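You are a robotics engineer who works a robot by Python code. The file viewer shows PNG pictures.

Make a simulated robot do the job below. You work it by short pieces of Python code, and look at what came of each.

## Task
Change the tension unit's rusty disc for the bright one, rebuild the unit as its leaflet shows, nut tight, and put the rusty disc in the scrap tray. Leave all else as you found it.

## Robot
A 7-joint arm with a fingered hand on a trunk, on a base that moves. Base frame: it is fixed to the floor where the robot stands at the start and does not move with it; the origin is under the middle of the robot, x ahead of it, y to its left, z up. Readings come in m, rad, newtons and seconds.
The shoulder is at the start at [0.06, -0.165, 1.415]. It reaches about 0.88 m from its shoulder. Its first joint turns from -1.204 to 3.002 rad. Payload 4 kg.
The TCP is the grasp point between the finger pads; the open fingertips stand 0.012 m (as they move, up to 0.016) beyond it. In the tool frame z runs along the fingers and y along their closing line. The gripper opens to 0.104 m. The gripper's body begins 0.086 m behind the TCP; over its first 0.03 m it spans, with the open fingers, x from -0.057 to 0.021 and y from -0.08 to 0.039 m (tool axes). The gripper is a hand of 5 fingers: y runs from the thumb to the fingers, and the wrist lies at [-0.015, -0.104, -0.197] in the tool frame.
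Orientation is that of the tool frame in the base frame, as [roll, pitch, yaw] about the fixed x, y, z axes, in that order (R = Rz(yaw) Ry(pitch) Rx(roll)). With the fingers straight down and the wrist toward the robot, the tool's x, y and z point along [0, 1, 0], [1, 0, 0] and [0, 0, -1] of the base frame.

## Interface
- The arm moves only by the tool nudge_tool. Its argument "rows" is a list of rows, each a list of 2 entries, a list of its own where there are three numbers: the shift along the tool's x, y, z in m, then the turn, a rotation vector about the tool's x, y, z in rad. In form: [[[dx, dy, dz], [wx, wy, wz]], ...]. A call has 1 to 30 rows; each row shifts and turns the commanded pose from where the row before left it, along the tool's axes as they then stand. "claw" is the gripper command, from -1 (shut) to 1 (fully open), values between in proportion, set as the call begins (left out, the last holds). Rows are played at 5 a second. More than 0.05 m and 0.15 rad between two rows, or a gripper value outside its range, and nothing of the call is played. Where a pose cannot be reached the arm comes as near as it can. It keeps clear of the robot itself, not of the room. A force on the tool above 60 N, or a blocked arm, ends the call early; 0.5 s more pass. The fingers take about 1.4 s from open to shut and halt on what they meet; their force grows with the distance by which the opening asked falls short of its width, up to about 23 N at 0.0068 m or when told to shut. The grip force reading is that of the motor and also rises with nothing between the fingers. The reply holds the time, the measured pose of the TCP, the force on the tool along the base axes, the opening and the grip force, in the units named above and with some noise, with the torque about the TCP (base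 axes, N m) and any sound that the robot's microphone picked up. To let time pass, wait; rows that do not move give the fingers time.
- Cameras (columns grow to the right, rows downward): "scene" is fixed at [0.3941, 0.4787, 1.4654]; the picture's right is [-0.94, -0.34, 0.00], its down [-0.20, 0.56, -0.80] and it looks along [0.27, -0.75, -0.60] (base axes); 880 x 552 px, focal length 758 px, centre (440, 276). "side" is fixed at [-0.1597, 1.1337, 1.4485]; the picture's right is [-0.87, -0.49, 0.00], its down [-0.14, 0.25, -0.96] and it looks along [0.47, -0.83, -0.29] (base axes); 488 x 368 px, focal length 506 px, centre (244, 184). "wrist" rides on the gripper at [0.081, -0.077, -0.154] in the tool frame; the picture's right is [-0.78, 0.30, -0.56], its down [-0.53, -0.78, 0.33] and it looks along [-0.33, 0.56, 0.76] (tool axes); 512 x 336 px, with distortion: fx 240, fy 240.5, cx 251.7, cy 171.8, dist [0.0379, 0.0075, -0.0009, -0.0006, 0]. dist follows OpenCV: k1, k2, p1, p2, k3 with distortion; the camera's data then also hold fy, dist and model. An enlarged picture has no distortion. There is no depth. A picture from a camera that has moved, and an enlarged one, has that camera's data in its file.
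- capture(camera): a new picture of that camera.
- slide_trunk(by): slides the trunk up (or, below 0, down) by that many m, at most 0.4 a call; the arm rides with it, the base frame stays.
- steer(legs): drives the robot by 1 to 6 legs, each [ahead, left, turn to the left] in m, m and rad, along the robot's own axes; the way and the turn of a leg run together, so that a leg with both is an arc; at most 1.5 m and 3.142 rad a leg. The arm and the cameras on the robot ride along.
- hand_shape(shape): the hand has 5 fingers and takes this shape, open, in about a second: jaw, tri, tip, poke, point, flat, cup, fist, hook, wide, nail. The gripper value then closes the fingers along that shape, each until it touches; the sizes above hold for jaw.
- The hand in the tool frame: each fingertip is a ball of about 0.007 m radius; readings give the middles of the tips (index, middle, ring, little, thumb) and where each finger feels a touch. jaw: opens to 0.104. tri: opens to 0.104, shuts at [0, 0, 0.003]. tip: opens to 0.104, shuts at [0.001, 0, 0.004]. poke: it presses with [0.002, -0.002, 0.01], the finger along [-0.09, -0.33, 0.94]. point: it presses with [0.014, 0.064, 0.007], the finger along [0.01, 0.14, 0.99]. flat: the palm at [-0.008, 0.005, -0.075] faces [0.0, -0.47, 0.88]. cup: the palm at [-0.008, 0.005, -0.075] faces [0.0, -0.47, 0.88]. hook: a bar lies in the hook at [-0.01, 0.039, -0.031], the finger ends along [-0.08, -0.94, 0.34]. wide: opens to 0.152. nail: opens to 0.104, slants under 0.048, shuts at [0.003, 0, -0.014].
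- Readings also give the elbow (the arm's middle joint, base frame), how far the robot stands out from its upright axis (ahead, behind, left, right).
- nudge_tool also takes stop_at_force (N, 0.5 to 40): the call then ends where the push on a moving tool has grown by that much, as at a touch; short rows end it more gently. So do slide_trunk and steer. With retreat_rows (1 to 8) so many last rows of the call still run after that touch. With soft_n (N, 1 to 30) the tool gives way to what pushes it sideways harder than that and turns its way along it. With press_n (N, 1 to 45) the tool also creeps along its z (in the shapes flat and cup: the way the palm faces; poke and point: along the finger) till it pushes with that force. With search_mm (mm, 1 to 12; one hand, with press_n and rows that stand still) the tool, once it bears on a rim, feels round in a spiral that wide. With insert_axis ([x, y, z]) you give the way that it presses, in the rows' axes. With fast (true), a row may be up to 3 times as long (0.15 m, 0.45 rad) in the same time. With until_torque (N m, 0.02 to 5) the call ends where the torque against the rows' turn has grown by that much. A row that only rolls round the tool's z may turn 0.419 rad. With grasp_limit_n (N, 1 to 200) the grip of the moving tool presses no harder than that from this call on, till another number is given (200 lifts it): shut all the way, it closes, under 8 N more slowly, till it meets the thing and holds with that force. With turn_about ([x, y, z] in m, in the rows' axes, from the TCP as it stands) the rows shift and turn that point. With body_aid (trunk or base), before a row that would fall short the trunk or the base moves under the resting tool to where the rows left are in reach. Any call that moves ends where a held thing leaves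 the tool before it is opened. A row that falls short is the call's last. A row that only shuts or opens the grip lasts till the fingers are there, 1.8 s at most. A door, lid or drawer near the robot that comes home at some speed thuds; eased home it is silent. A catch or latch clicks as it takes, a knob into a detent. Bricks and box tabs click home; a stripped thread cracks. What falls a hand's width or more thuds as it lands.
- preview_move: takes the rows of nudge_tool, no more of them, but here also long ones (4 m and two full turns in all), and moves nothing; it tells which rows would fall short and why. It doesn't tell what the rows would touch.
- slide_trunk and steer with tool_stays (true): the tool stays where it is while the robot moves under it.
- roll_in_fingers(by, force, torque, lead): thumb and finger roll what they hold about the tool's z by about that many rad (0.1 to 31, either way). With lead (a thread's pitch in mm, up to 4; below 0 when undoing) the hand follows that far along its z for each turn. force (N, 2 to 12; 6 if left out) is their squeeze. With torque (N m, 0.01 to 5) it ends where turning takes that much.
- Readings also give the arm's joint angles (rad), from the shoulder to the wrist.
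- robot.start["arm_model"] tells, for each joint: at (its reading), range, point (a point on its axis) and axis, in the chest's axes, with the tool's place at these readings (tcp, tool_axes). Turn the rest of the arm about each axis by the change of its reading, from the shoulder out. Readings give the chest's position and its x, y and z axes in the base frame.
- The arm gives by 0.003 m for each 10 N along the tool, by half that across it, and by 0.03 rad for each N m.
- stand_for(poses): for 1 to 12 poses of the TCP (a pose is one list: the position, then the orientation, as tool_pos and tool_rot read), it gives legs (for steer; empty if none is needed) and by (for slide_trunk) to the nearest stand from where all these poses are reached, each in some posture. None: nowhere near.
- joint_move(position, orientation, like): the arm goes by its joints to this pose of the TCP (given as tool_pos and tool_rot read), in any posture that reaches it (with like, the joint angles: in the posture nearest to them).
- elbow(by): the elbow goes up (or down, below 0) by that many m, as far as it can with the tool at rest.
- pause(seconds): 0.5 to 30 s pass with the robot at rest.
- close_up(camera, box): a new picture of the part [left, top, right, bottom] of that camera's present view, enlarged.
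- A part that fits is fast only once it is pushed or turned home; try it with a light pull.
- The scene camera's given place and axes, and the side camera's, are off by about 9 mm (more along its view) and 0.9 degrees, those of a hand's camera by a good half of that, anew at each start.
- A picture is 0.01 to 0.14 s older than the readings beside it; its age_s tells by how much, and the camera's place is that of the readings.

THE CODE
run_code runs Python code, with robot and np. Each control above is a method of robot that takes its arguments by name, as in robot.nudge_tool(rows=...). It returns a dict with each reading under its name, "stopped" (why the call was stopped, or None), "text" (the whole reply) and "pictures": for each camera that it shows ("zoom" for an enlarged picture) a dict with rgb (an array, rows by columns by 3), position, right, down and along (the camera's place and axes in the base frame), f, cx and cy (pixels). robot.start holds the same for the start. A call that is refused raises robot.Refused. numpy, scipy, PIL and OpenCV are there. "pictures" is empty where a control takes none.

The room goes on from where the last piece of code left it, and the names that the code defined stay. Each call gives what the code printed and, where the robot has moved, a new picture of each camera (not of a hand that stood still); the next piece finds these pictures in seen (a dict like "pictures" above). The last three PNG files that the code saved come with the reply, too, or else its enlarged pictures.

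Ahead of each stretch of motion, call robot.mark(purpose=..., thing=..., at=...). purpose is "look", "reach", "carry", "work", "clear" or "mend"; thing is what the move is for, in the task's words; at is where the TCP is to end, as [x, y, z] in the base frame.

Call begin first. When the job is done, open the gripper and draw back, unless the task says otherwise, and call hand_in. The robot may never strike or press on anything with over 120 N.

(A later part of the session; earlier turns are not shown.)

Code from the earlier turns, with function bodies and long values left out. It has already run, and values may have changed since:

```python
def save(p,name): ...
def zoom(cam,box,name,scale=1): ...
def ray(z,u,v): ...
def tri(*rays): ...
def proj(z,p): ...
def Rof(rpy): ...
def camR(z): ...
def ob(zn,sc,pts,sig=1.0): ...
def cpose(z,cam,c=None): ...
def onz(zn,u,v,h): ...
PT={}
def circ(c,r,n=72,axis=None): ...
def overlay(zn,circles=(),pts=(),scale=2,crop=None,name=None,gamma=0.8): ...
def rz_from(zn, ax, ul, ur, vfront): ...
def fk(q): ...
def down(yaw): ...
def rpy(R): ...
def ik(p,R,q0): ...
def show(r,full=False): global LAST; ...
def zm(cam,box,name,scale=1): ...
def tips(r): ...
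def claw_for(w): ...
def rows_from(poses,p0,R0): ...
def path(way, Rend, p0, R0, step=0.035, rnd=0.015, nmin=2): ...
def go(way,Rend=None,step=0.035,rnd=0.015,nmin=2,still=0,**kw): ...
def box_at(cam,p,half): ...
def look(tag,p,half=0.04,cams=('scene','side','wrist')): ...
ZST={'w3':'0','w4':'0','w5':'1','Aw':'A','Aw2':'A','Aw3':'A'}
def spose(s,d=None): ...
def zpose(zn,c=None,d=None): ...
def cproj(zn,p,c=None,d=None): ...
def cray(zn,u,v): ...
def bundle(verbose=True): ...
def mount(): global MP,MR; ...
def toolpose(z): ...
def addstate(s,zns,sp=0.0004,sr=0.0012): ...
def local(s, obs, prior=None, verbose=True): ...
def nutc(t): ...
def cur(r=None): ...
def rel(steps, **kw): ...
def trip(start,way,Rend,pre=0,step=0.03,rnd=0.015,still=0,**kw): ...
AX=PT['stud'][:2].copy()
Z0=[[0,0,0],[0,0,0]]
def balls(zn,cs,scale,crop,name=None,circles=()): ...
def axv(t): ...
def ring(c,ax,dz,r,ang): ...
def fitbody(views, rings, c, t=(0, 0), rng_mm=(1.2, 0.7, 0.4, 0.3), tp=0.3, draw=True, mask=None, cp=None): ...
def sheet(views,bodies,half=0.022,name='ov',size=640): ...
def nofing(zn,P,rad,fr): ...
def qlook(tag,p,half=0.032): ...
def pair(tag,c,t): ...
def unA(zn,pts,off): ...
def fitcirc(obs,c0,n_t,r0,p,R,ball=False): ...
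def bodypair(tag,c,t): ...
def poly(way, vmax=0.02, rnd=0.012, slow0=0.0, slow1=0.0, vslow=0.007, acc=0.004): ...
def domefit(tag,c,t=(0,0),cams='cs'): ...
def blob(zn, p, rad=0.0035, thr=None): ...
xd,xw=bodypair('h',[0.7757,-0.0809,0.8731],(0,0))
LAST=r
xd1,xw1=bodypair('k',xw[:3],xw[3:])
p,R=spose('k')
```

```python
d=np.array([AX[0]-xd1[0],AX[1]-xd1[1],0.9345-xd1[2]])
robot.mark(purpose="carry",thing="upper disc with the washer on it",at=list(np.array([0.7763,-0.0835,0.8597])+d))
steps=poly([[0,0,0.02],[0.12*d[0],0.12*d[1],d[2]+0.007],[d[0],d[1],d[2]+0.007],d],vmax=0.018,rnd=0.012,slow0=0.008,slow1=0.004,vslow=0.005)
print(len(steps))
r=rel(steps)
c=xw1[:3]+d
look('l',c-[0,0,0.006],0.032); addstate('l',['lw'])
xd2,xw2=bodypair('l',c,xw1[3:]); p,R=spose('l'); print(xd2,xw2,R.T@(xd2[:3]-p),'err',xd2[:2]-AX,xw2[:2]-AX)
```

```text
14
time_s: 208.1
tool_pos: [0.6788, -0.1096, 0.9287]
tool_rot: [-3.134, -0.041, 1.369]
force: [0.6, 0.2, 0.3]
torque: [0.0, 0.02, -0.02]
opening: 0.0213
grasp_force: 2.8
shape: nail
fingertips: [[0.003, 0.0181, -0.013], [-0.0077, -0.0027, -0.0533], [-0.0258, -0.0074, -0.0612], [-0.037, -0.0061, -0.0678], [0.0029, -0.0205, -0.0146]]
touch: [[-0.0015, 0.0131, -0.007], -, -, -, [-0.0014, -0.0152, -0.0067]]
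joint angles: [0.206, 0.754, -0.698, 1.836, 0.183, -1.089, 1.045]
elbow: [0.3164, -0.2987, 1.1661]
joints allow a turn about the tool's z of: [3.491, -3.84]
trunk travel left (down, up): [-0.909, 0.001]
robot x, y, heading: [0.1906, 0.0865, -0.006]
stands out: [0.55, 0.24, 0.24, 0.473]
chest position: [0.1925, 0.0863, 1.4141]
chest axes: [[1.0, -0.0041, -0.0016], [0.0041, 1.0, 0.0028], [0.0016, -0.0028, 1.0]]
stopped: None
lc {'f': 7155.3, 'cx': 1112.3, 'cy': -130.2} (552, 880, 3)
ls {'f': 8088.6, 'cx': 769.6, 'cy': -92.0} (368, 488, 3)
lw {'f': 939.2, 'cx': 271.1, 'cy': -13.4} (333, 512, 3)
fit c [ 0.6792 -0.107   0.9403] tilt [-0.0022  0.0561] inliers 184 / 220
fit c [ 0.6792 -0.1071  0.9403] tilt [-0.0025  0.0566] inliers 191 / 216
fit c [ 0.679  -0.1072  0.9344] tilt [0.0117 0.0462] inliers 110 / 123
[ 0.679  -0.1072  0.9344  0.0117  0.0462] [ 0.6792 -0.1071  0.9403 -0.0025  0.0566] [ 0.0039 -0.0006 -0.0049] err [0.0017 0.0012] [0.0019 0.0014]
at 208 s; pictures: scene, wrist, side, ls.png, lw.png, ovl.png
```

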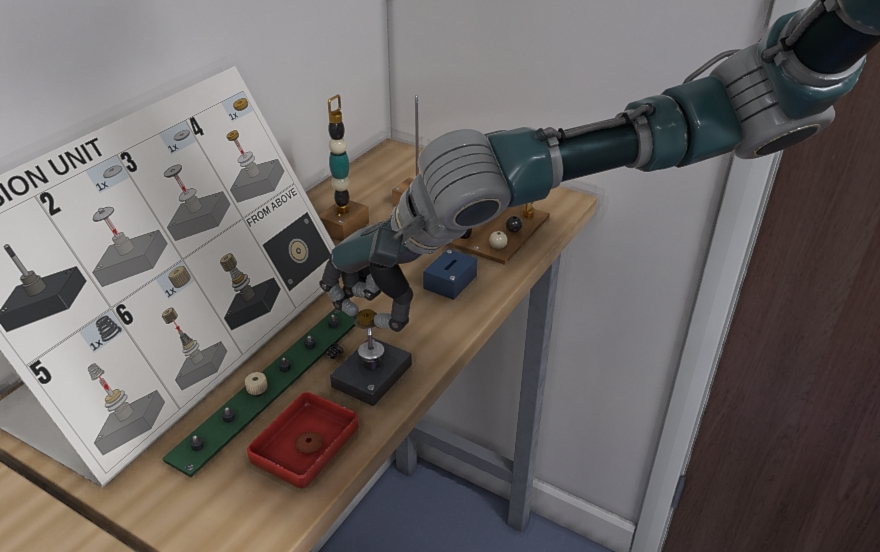

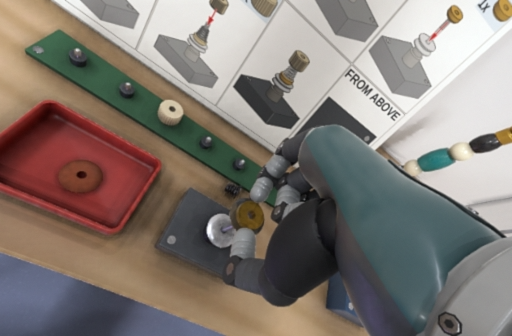

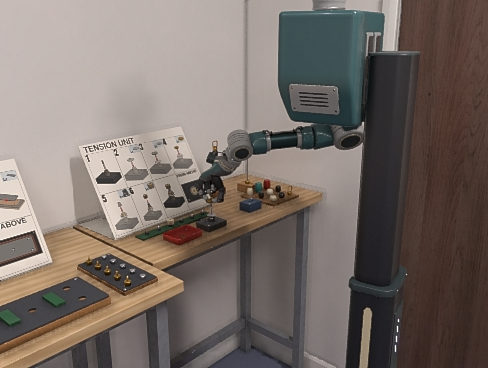

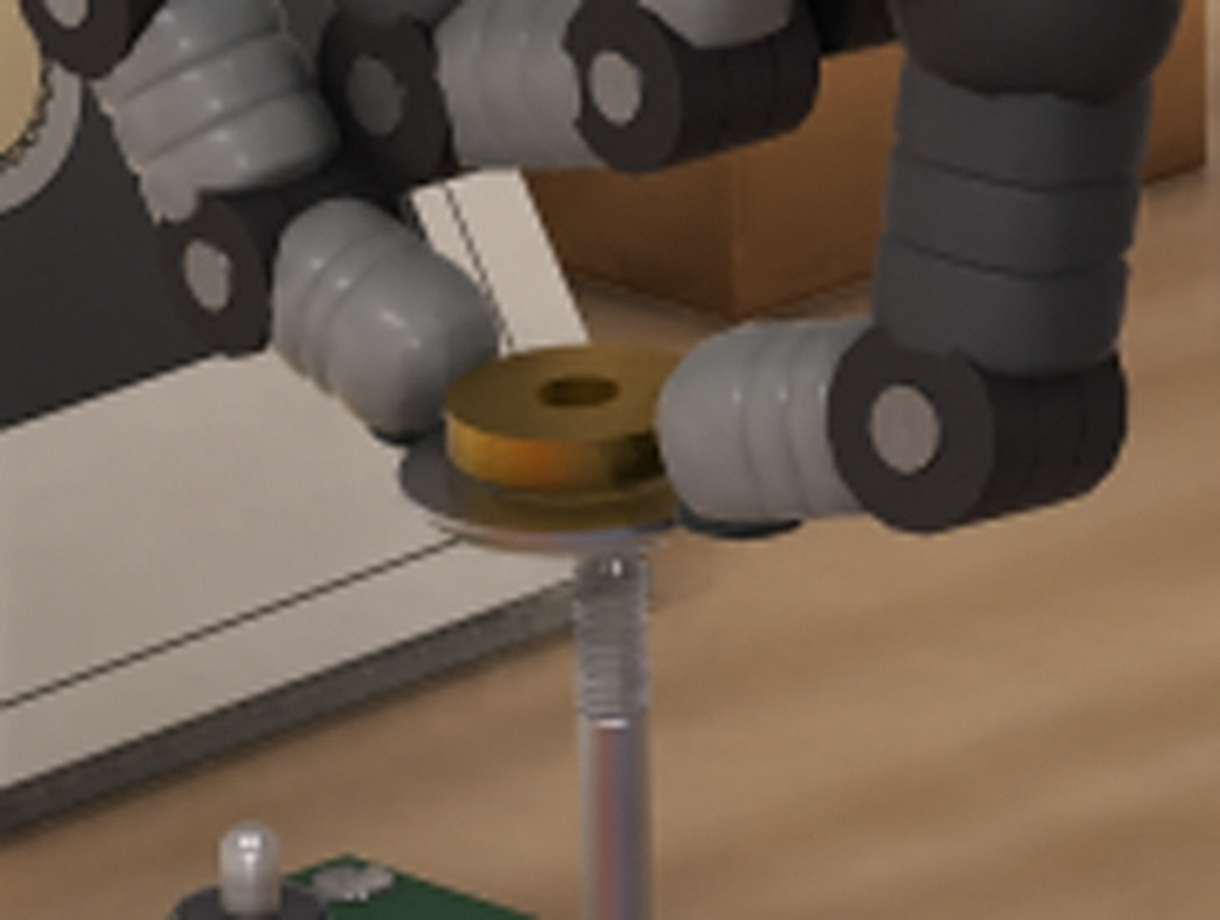

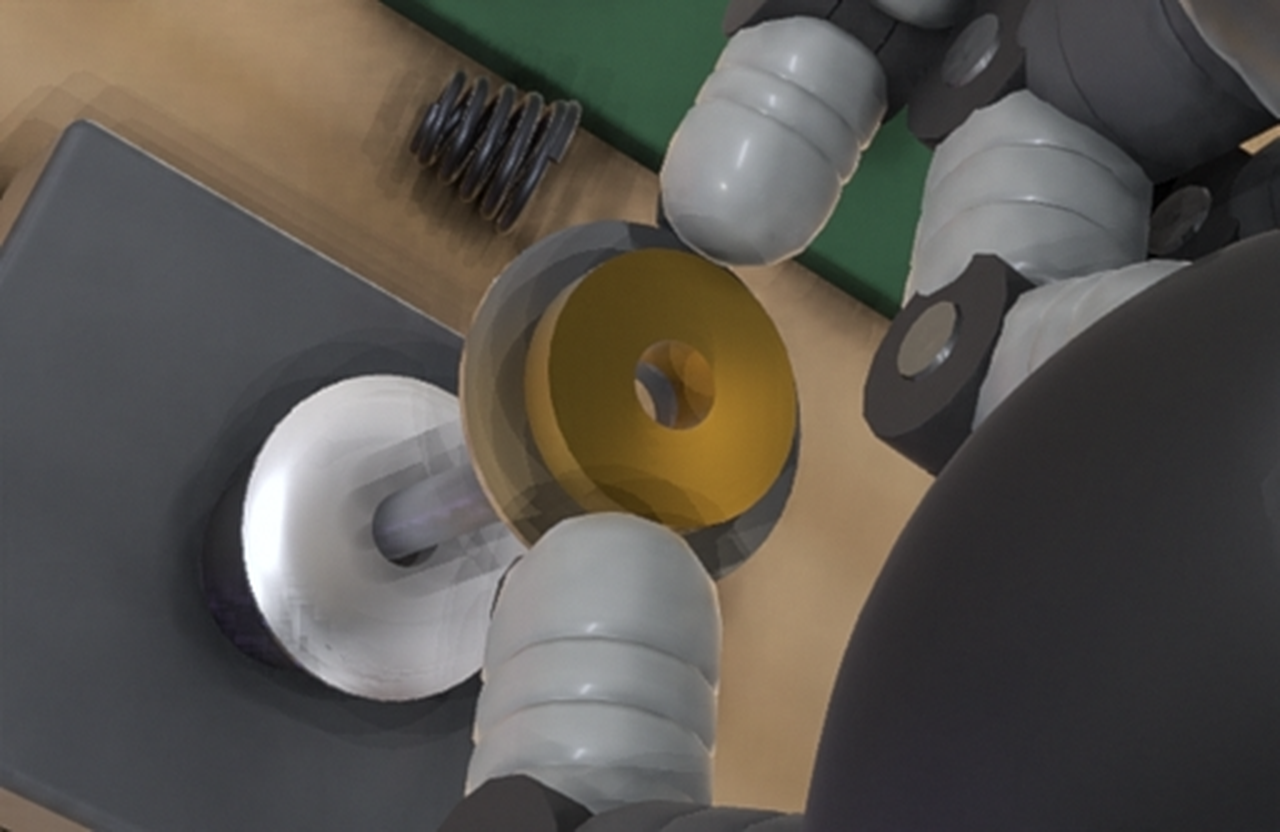

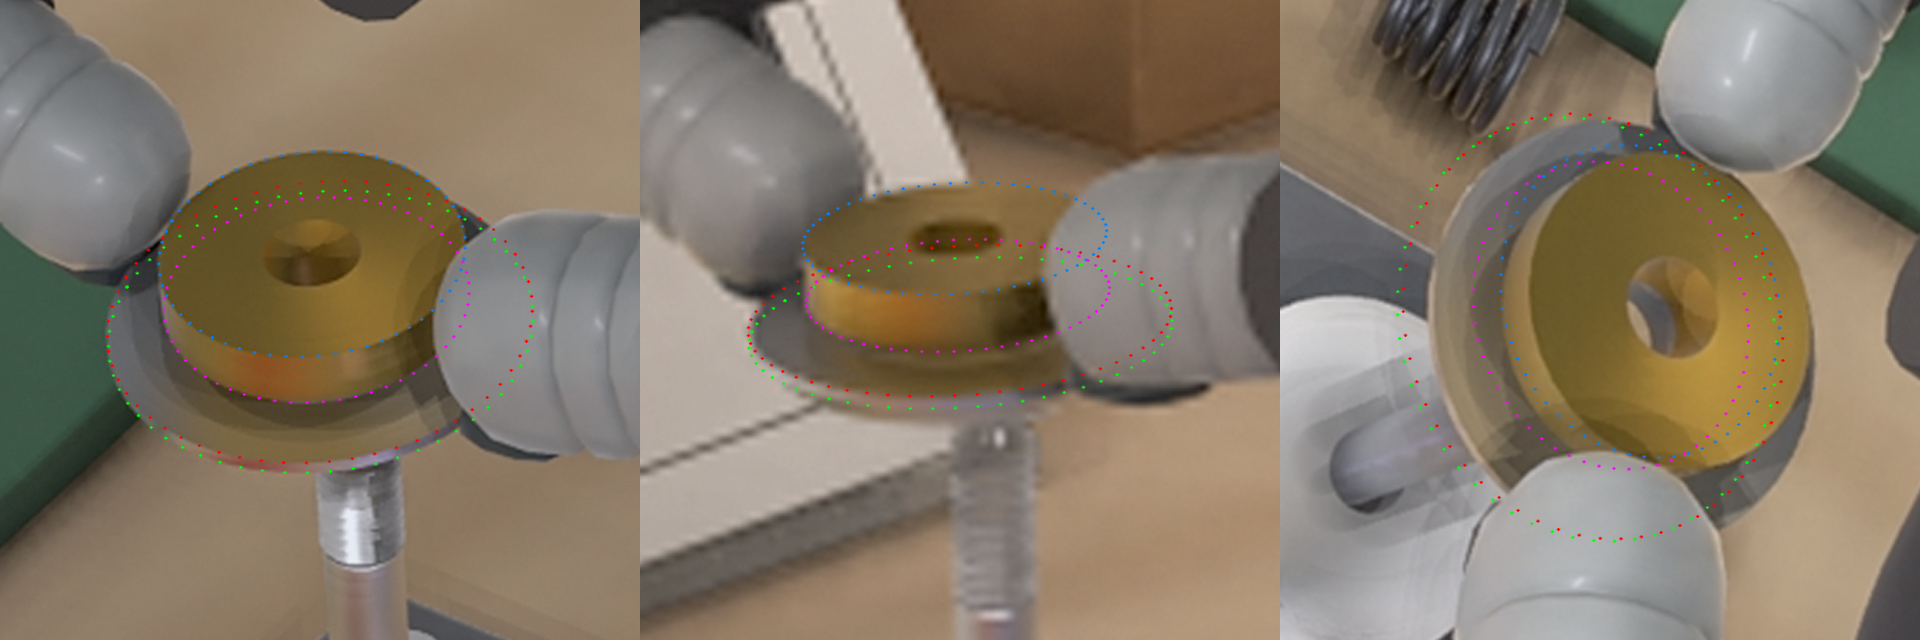

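```python
SP0=np.array([0.733,-0.125,0.857])
import io,contextlib
with contextlib.redirect_stdout(io.StringIO()):
    zm('scene',box_at('scene',SP0,0.03),'spc',1.5); zm('side',box_at('side',SP0,0.03),'sps',2.5); zm('wrist',box_at('wrist',SP0,0.03),'spw',2.5)
ZST['spw']='l'
robot.mark(purpose="carry",thing="upper disc with the washer on it",at=[0.677,-0.1107,0.926])
r=rel([[-0.001,-0.0006,-0.001],[-0.0008,-0.0005,-0.0012]])
qlook('m',xd2[:3],0.032)
xd3,xw3=bodypair('m',xw2[:3]+[-0.0018,-0.0011,-0.0022],xw2[3:]); print(xd3,xw3,'err',xd3[:2]-AX,xw3[:2]-AX)
```

```text
time_s: 208.8
tool_pos: [0.6767, -0.1101, 0.9254]
tool_rot: [-3.134, -0.041, 1.369]
force: [0.3, 0.1, -0.2]
torque: [0.03, -0.02, -0.01]
opening: 0.021
grasp_force: 3.1
shape: nail
fingertips: [[0.003, 0.0181, -0.013], [-0.0077, -0.0027, -0.0533], [-0.0239, -0.0065, -0.0619], [-0.037, -0.0061, -0.0678], [0.0018, -0.0193, -0.014]]
touch: [[-0.0017, 0.013, -0.0065], -, -, -, [-0.0025, -0.0157, -0.0075]]
joint angles: [0.199, 0.756, -0.698, 1.836, 0.176, -1.084, 1.049]
elbow: [0.3159, -0.2982, 1.1645]
joints allow a turn about the tool's z of: [3.491, -3.84]
trunk travel left (down, up): [-0.909, 0.001]
robot x, y, heading: [0.1906, 0.0865, -0.006]
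stands out: [0.548, 0.24, 0.24, 0.473]
chest position: [0.1924, 0.0863, 1.4141]
chest axes: [[1.0, -0.0041, -0.0016], [0.0041, 1.0, 0.0028], [0.0016, -0.0028, 1.0]]
stopped: None
fit c [ 0.6767 -0.1076  0.9375] tilt [-0.01    0.0719] inliers 186 / 218
fit c [ 0.6767 -0.1076  0.9375] tilt [-0.0109  0.0715] inliers 192 / 216
fit c [ 0.6766 -0.1079  0.9316] tilt [-0.0008  0.0644] inliers 111 / 120
[ 0.6766 -0.1079  0.9316 -0.0008  0.0644] [ 0.6767 -0.1076  0.9375 -0.0109  0.0715] err [-0.0007  0.0006] [-0.0006  0.0009]
at 209 s; pictures: scene, wrist, side, sps.png, spw.png, ovm.png
```

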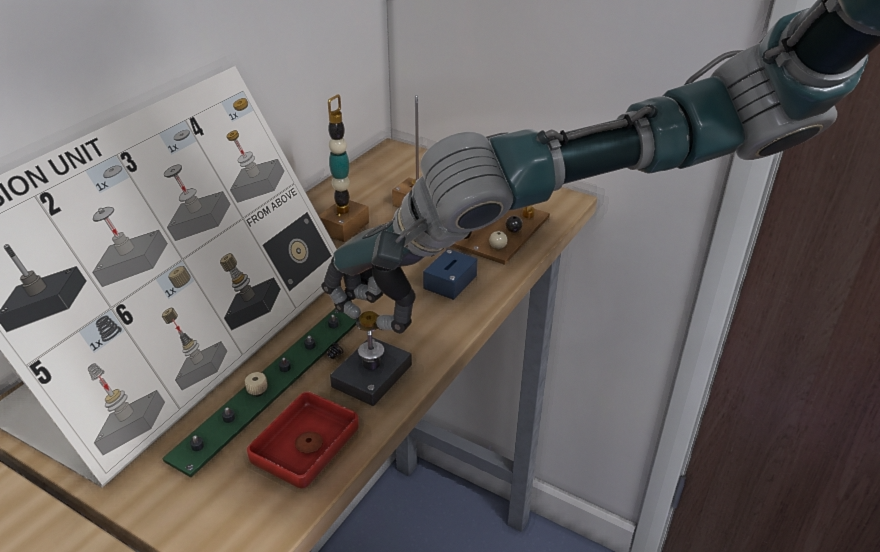

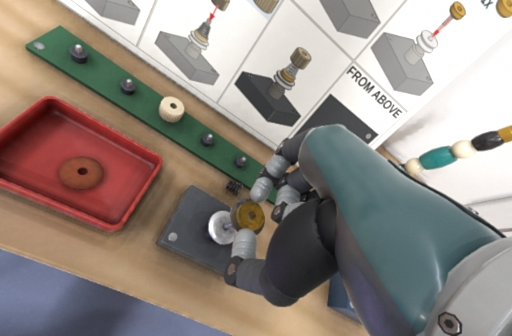

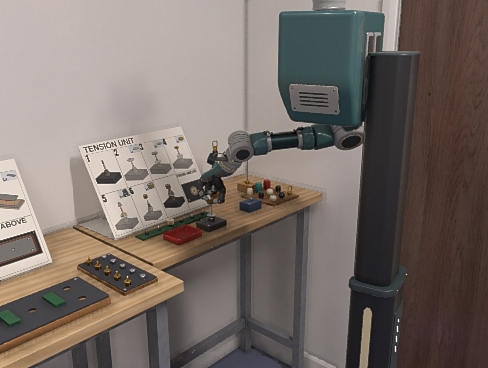

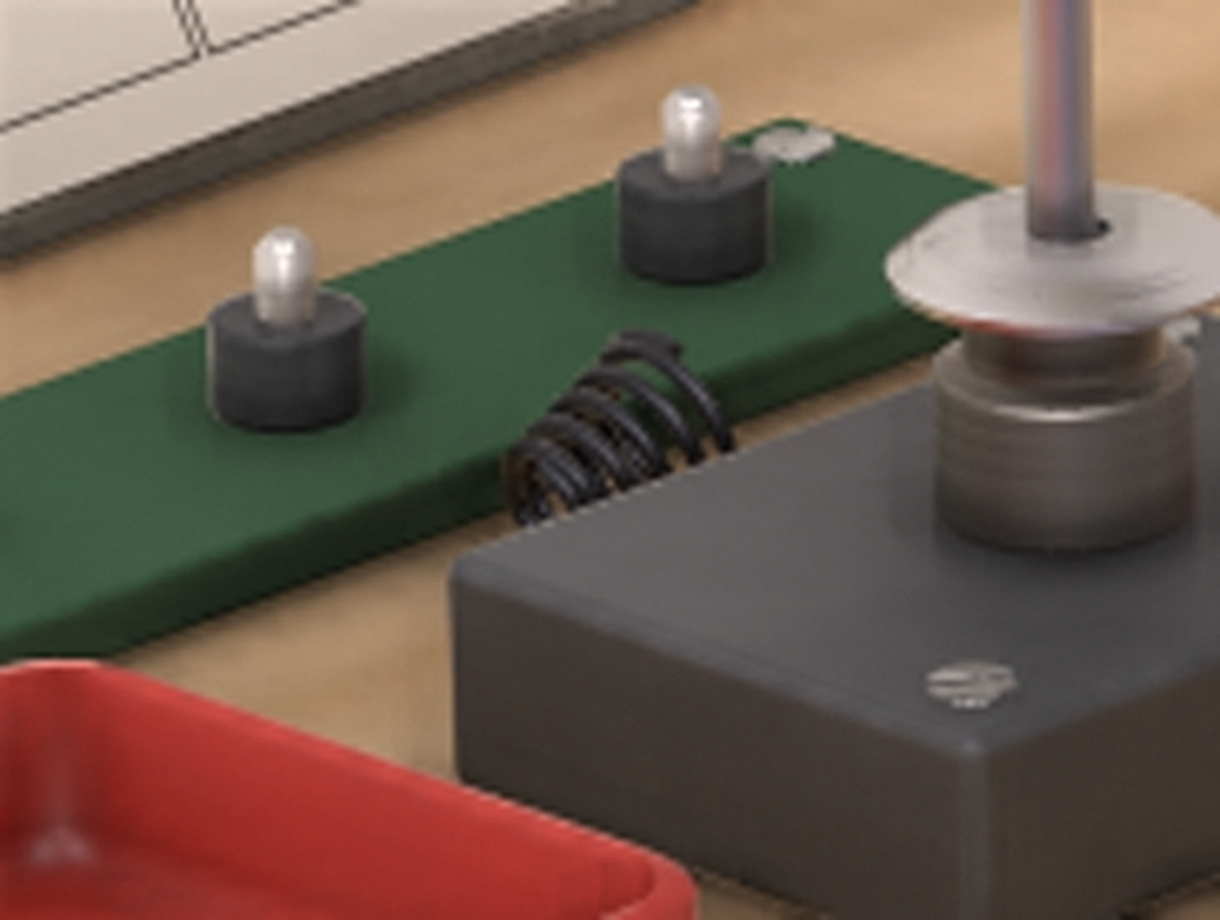

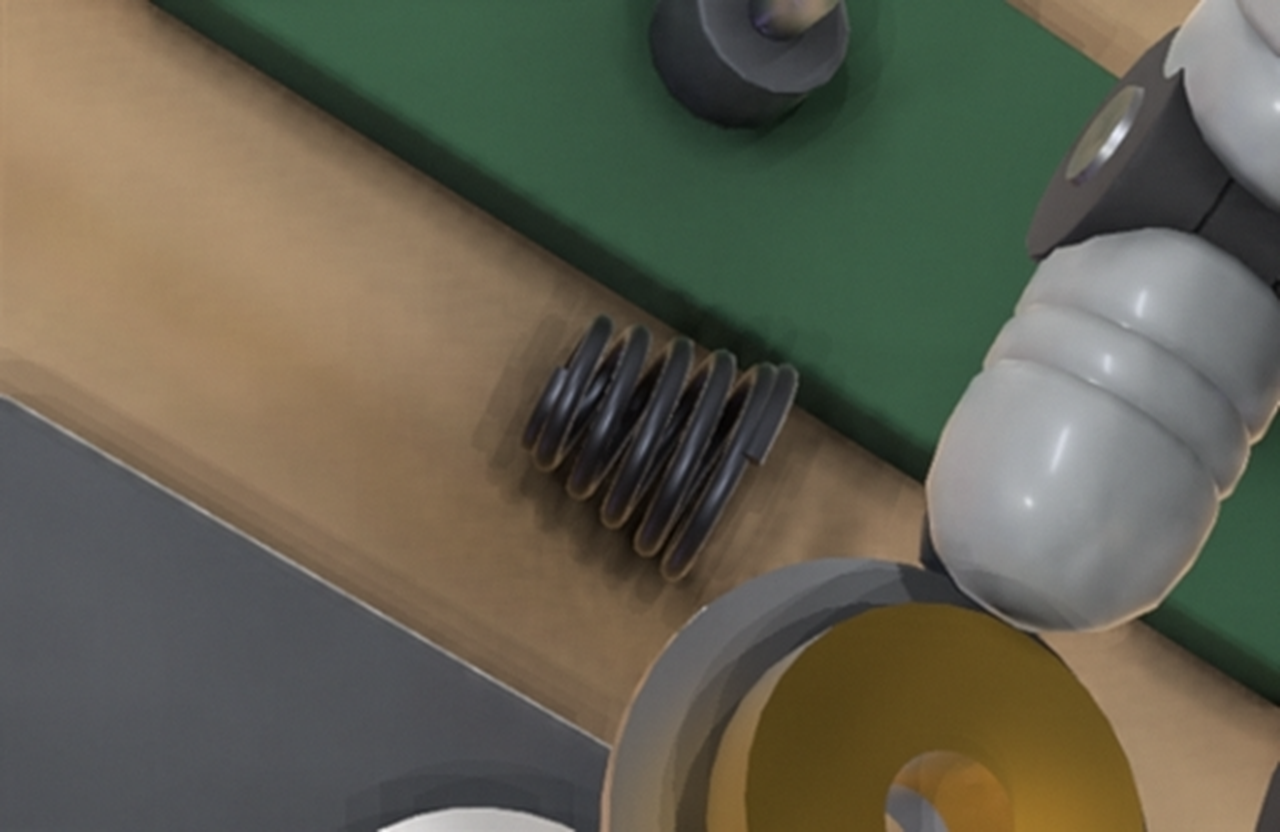

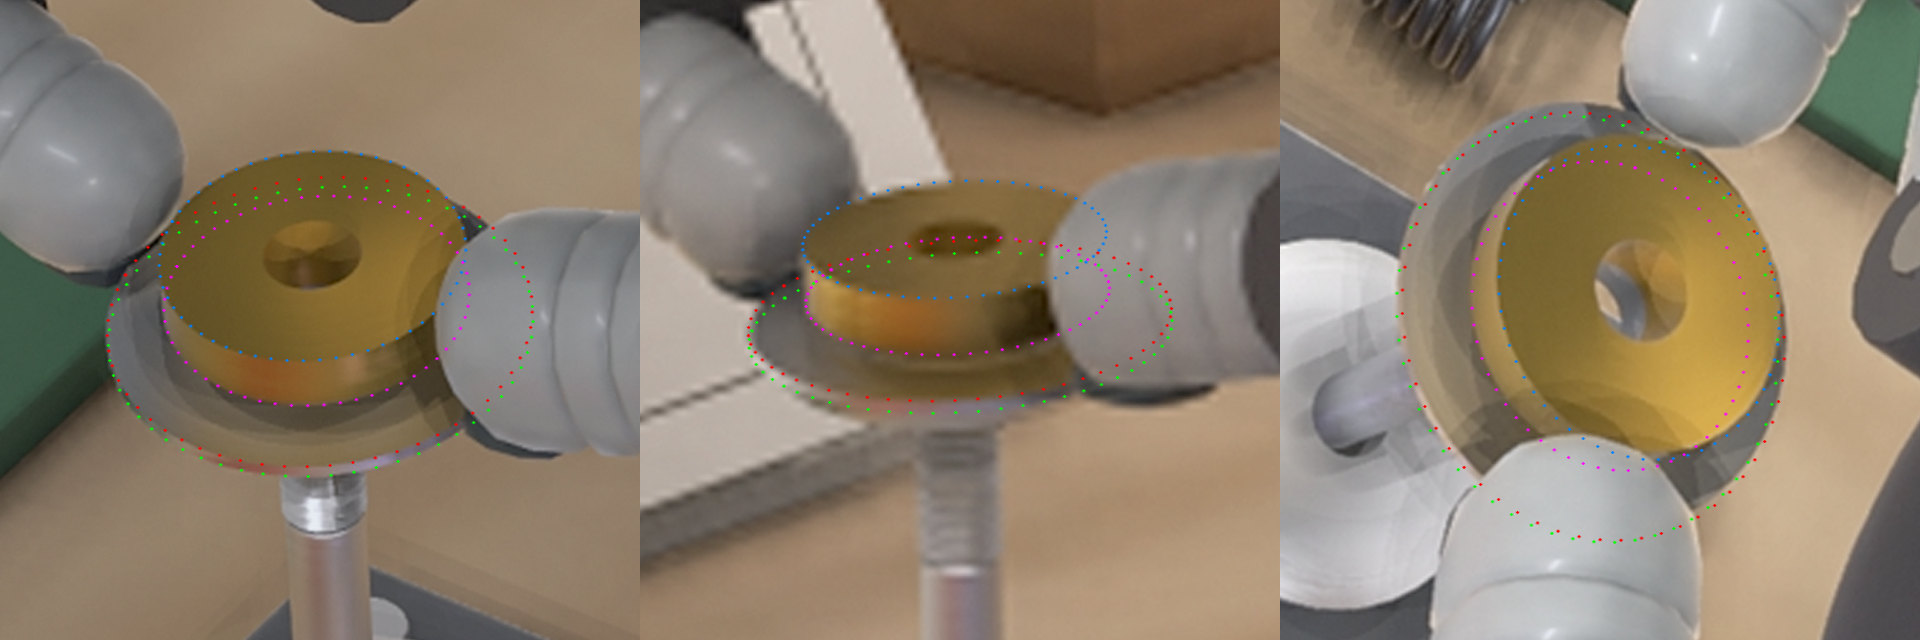

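```python
robot.mark(purpose="carry",thing="upper disc with the washer on it",at=[0.677,-0.1105,0.8905])
steps=[[0.0003,-0.0001,-0.002],[0.0001,-0.0001,-0.002],[0,0,-0.0025],[0,0,-0.0025],[0,0,-0.003],[0,0,-0.004],[0,0,-0.005],[0,0,-0.005],[0,0,-0.004],[0,0,-0.003],[0,0,-0.0018]]
print(np.sum(steps,0))
r=rel(steps,stop_at_force=3)
c=np.array([AX[0],AX[1],0.9028+max(0,LAST['tool_pos'][2]-0.891)])
look('n',c-[0,0,0.006],0.032); addstate('n',['nw'])
xd4,xw4=bodypair('n',c,xw3[3:]); print(xd4,xw4,'err',xd4[:2]-AX,xw4[:2]-AX)
```

```text
[ 0.0004 -0.0002 -0.0348]
time_s: 210.9
tool_pos: [0.6759, -0.1122, 0.9089]
tool_rot: [-3.134, -0.041, 1.369]
force: [0.3, -0.6, -0.4]
torque: [0.01, -0.01, 0.0]
opening: 0.0213
grasp_force: 3.8
shape: nail
fingertips: [[0.003, 0.0181, -0.013], [-0.0077, -0.0027, -0.0533], [-0.0239, -0.0065, -0.0619], [-0.037, -0.0061, -0.0678], [0.0035, -0.0201, -0.015]]
touch: [[-0.0025, 0.0125, -0.007], -, -, -, [-0.0007, -0.0141, -0.0068]]
joint angles: [0.185, 0.738, -0.7, 1.794, 0.154, -1.044, 1.051]
elbow: [0.3123, -0.2971, 1.1606]
joints allow a turn about the tool's z of: [3.316, -0.873]
trunk travel left (down, up): [-0.909, 0.001]
robot x, y, heading: [0.1906, 0.0865, -0.006]
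stands out: [0.547, 0.24, 0.24, 0.469]
chest position: [0.1925, 0.0864, 1.4141]
chest axes: [[1.0, -0.0042, -0.0016], [0.0042, 1.0, 0.0027], [0.0016, -0.0028, 1.0]]
stopped in row 8: the force on the tool changed by as much as was asked; the commanded pose now lies on the row's line, as far along as the tool got
stopped: stopped in row 8: the force on the tool changed by as much as was asked; the commanded pose now lies on the row's line, as far along as the tool got
nc {'f': 7254.5, 'cx': 1113.5, 'cy': -268.8} (552, 880, 3)
ns {'f': 8088.6, 'cx': 768.0, 'cy': -188.8} (368, 488, 3)
nw {'f': 941.0, 'cx': 280.9, 'cy': 4.6} (333, 512, 3)
fit c [ 0.6775 -0.1081  0.9218] tilt [ 0.0002 -0.0209] inliers 177 / 220
fit c [ 0.6775 -0.1081  0.9218] tilt [ 0.0013 -0.0212] inliers 185 / 213
fit c [ 0.6767 -0.1084  0.9159] tilt [ 0.0061 -0.0207] inliers 123 / 142
[ 0.6767 -0.1084  0.9159  0.0061 -0.0207] [ 0.6775 -0.1081  0.9218  0.0013 -0.0212] err [-0.0006 -0.    ] [0.0002 0.0003]
at 211 s; pictures: scene, wrist, side, ns.png, nw.png, ovn.png
```

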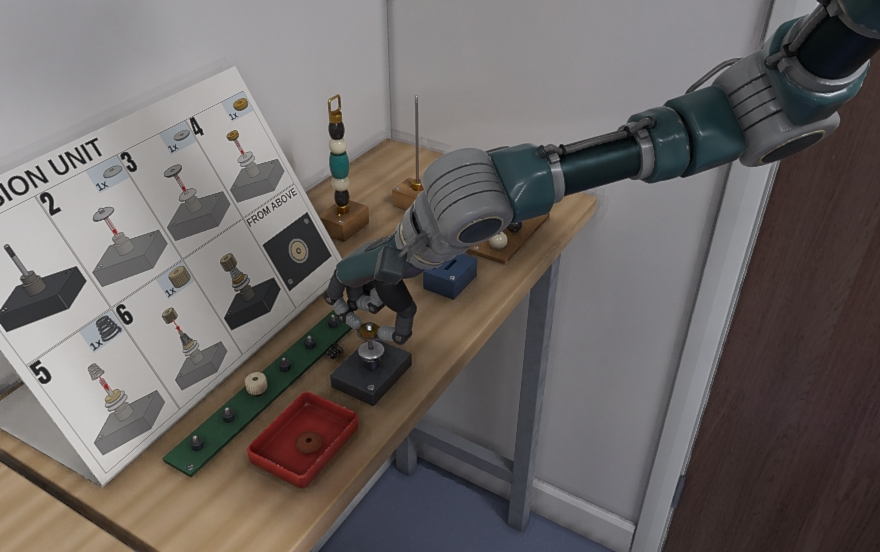

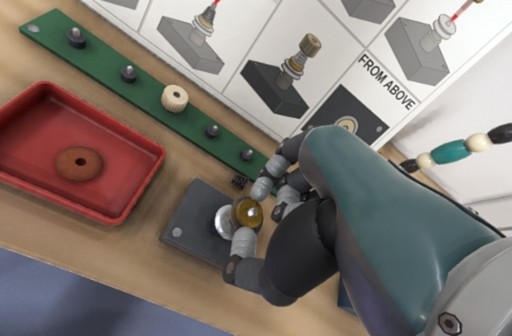

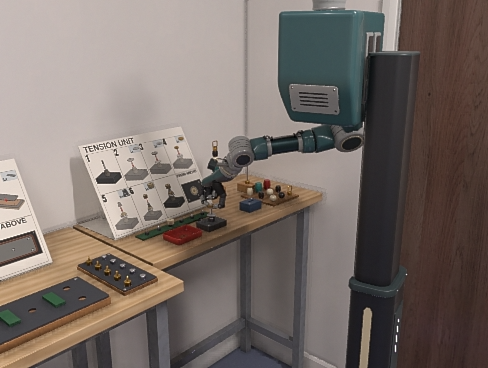

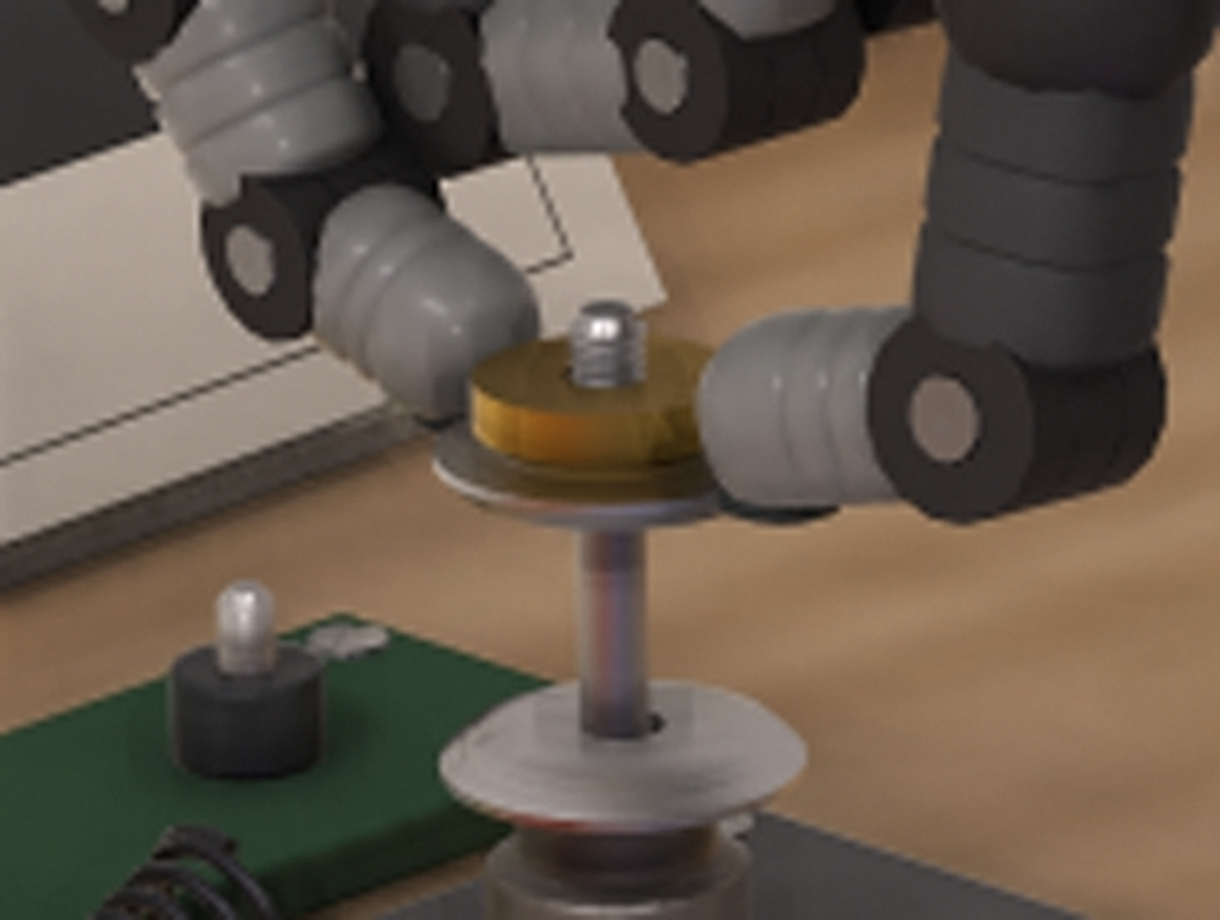

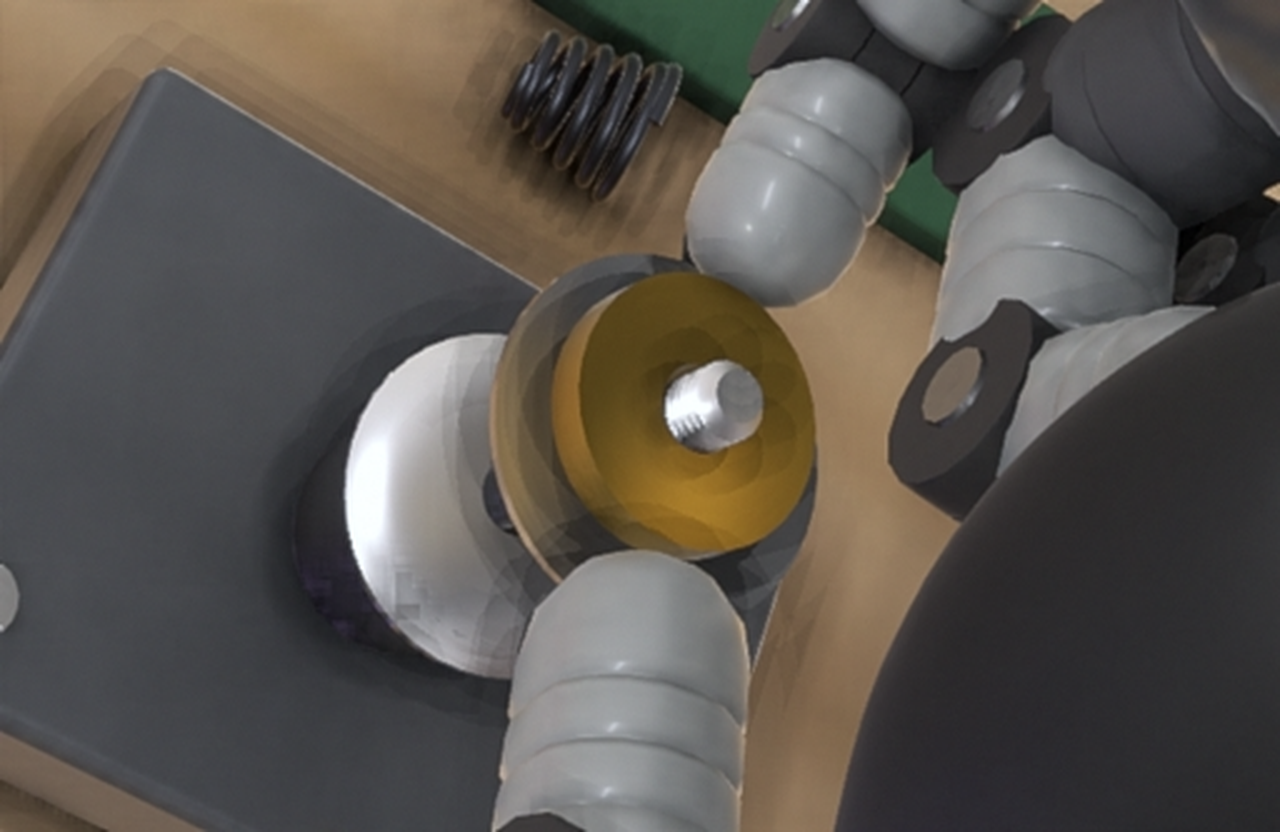

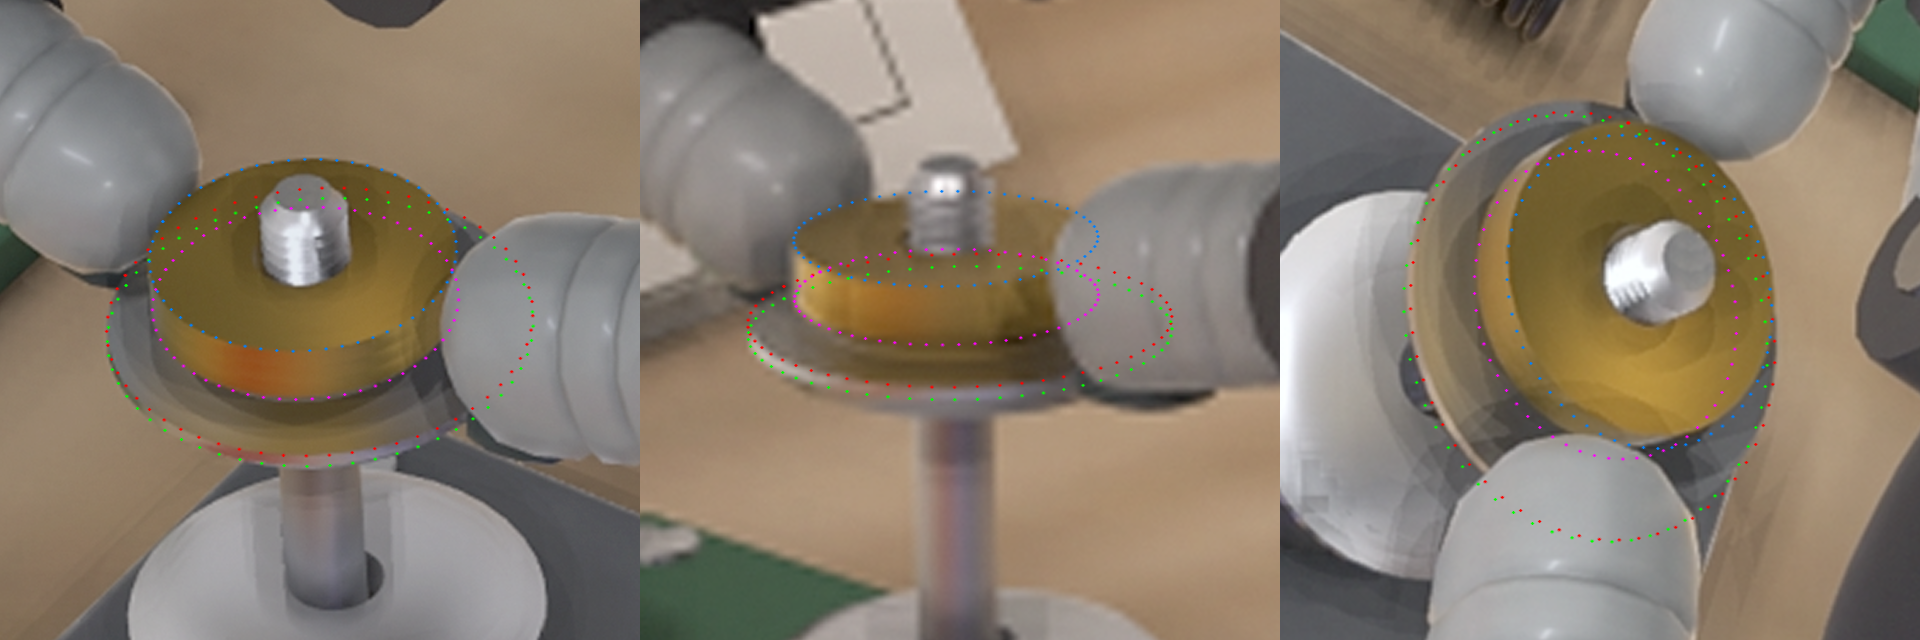

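```python
steps=[[0.0004,0.0004,-0.003],[0.0003,0.0004,-0.004],[0,0,-0.005],[0,0,-0.004],[0,0,-0.002],[0,0,-0.001]]
r=rel(steps,stop_at_force=5)
c=np.array([AX[0],AX[1],0.9025+max(0,LAST['tool_pos'][2]-0.8905)])
look('o',c-[0,0,0.006],0.032); addstate('o',['ow'])
xd5,xw5=bodypair('o',c,xw4[3:]); print(xd5,xw5,'err',xd5[:2]-AX,xw5[:2]-AX)
```

```text
time_s: 212.6
tool_pos: [0.6755, -0.11, 0.8893]
tool_rot: [-3.134, -0.041, 1.369]
force: [-0.2, -1.1, 0.0]
torque: [0.0, -0.02, 0.0]
opening: 0.0213
grasp_force: 3.8
shape: nail
fingertips: [[0.003, 0.0181, -0.013], [-0.0077, -0.0027, -0.0533], [-0.0239, -0.0065, -0.0619], [-0.037, -0.0061, -0.0678], [0.0035, -0.0201, -0.015]]
touch: [[-0.0019, 0.0131, -0.0072], -, -, -, [-0.0016, -0.0141, -0.0074]]
joint angles: [0.176, 0.71, -0.709, 1.738, 0.124, -1.0, 1.052]
elbow: [0.3065, -0.288, 1.1541]
joints allow a turn about the tool's z of: [3.316, -0.873]
trunk travel left (down, up): [-0.909, 0.001]
robot x, y, heading: [0.1906, 0.0865, -0.006]
stands out: [0.547, 0.24, 0.24, 0.461]
chest position: [0.1924, 0.0863, 1.4141]
chest axes: [[1.0, -0.0041, -0.0016], [0.0041, 1.0, 0.0028], [0.0015, -0.0028, 1.0]]
stopped: None
oc {'f': 7343.6, 'cx': 1114.0, 'cy': -396.1} (552, 880, 3)
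os {'f': 8088.6, 'cx': 766.4, 'cy': -276.0} (368, 488, 3)
ow {'f': 941.0, 'cx': 266.7, 'cy': 4.9} (333, 512, 3)
fit c [ 0.6773 -0.1076  0.9029] tilt [0.0154 0.0061] inliers 192 / 220
fit c [ 0.6773 -0.1076  0.9029] tilt [0.0154 0.0056] inliers 196 / 216
fit c [ 0.6773 -0.1077  0.8964] tilt [ 0.0219 -0.0296] inliers 112 / 142
[ 0.6773 -0.1077  0.8964  0.0219 -0.0296] [ 0.6773 -0.1076  0.9029  0.0154  0.0056] err [-0.0001  0.0007] [-0.      0.0008]
at 213 s; pictures: scene, wrist, side, os.png, ow.png, ovo.png
```

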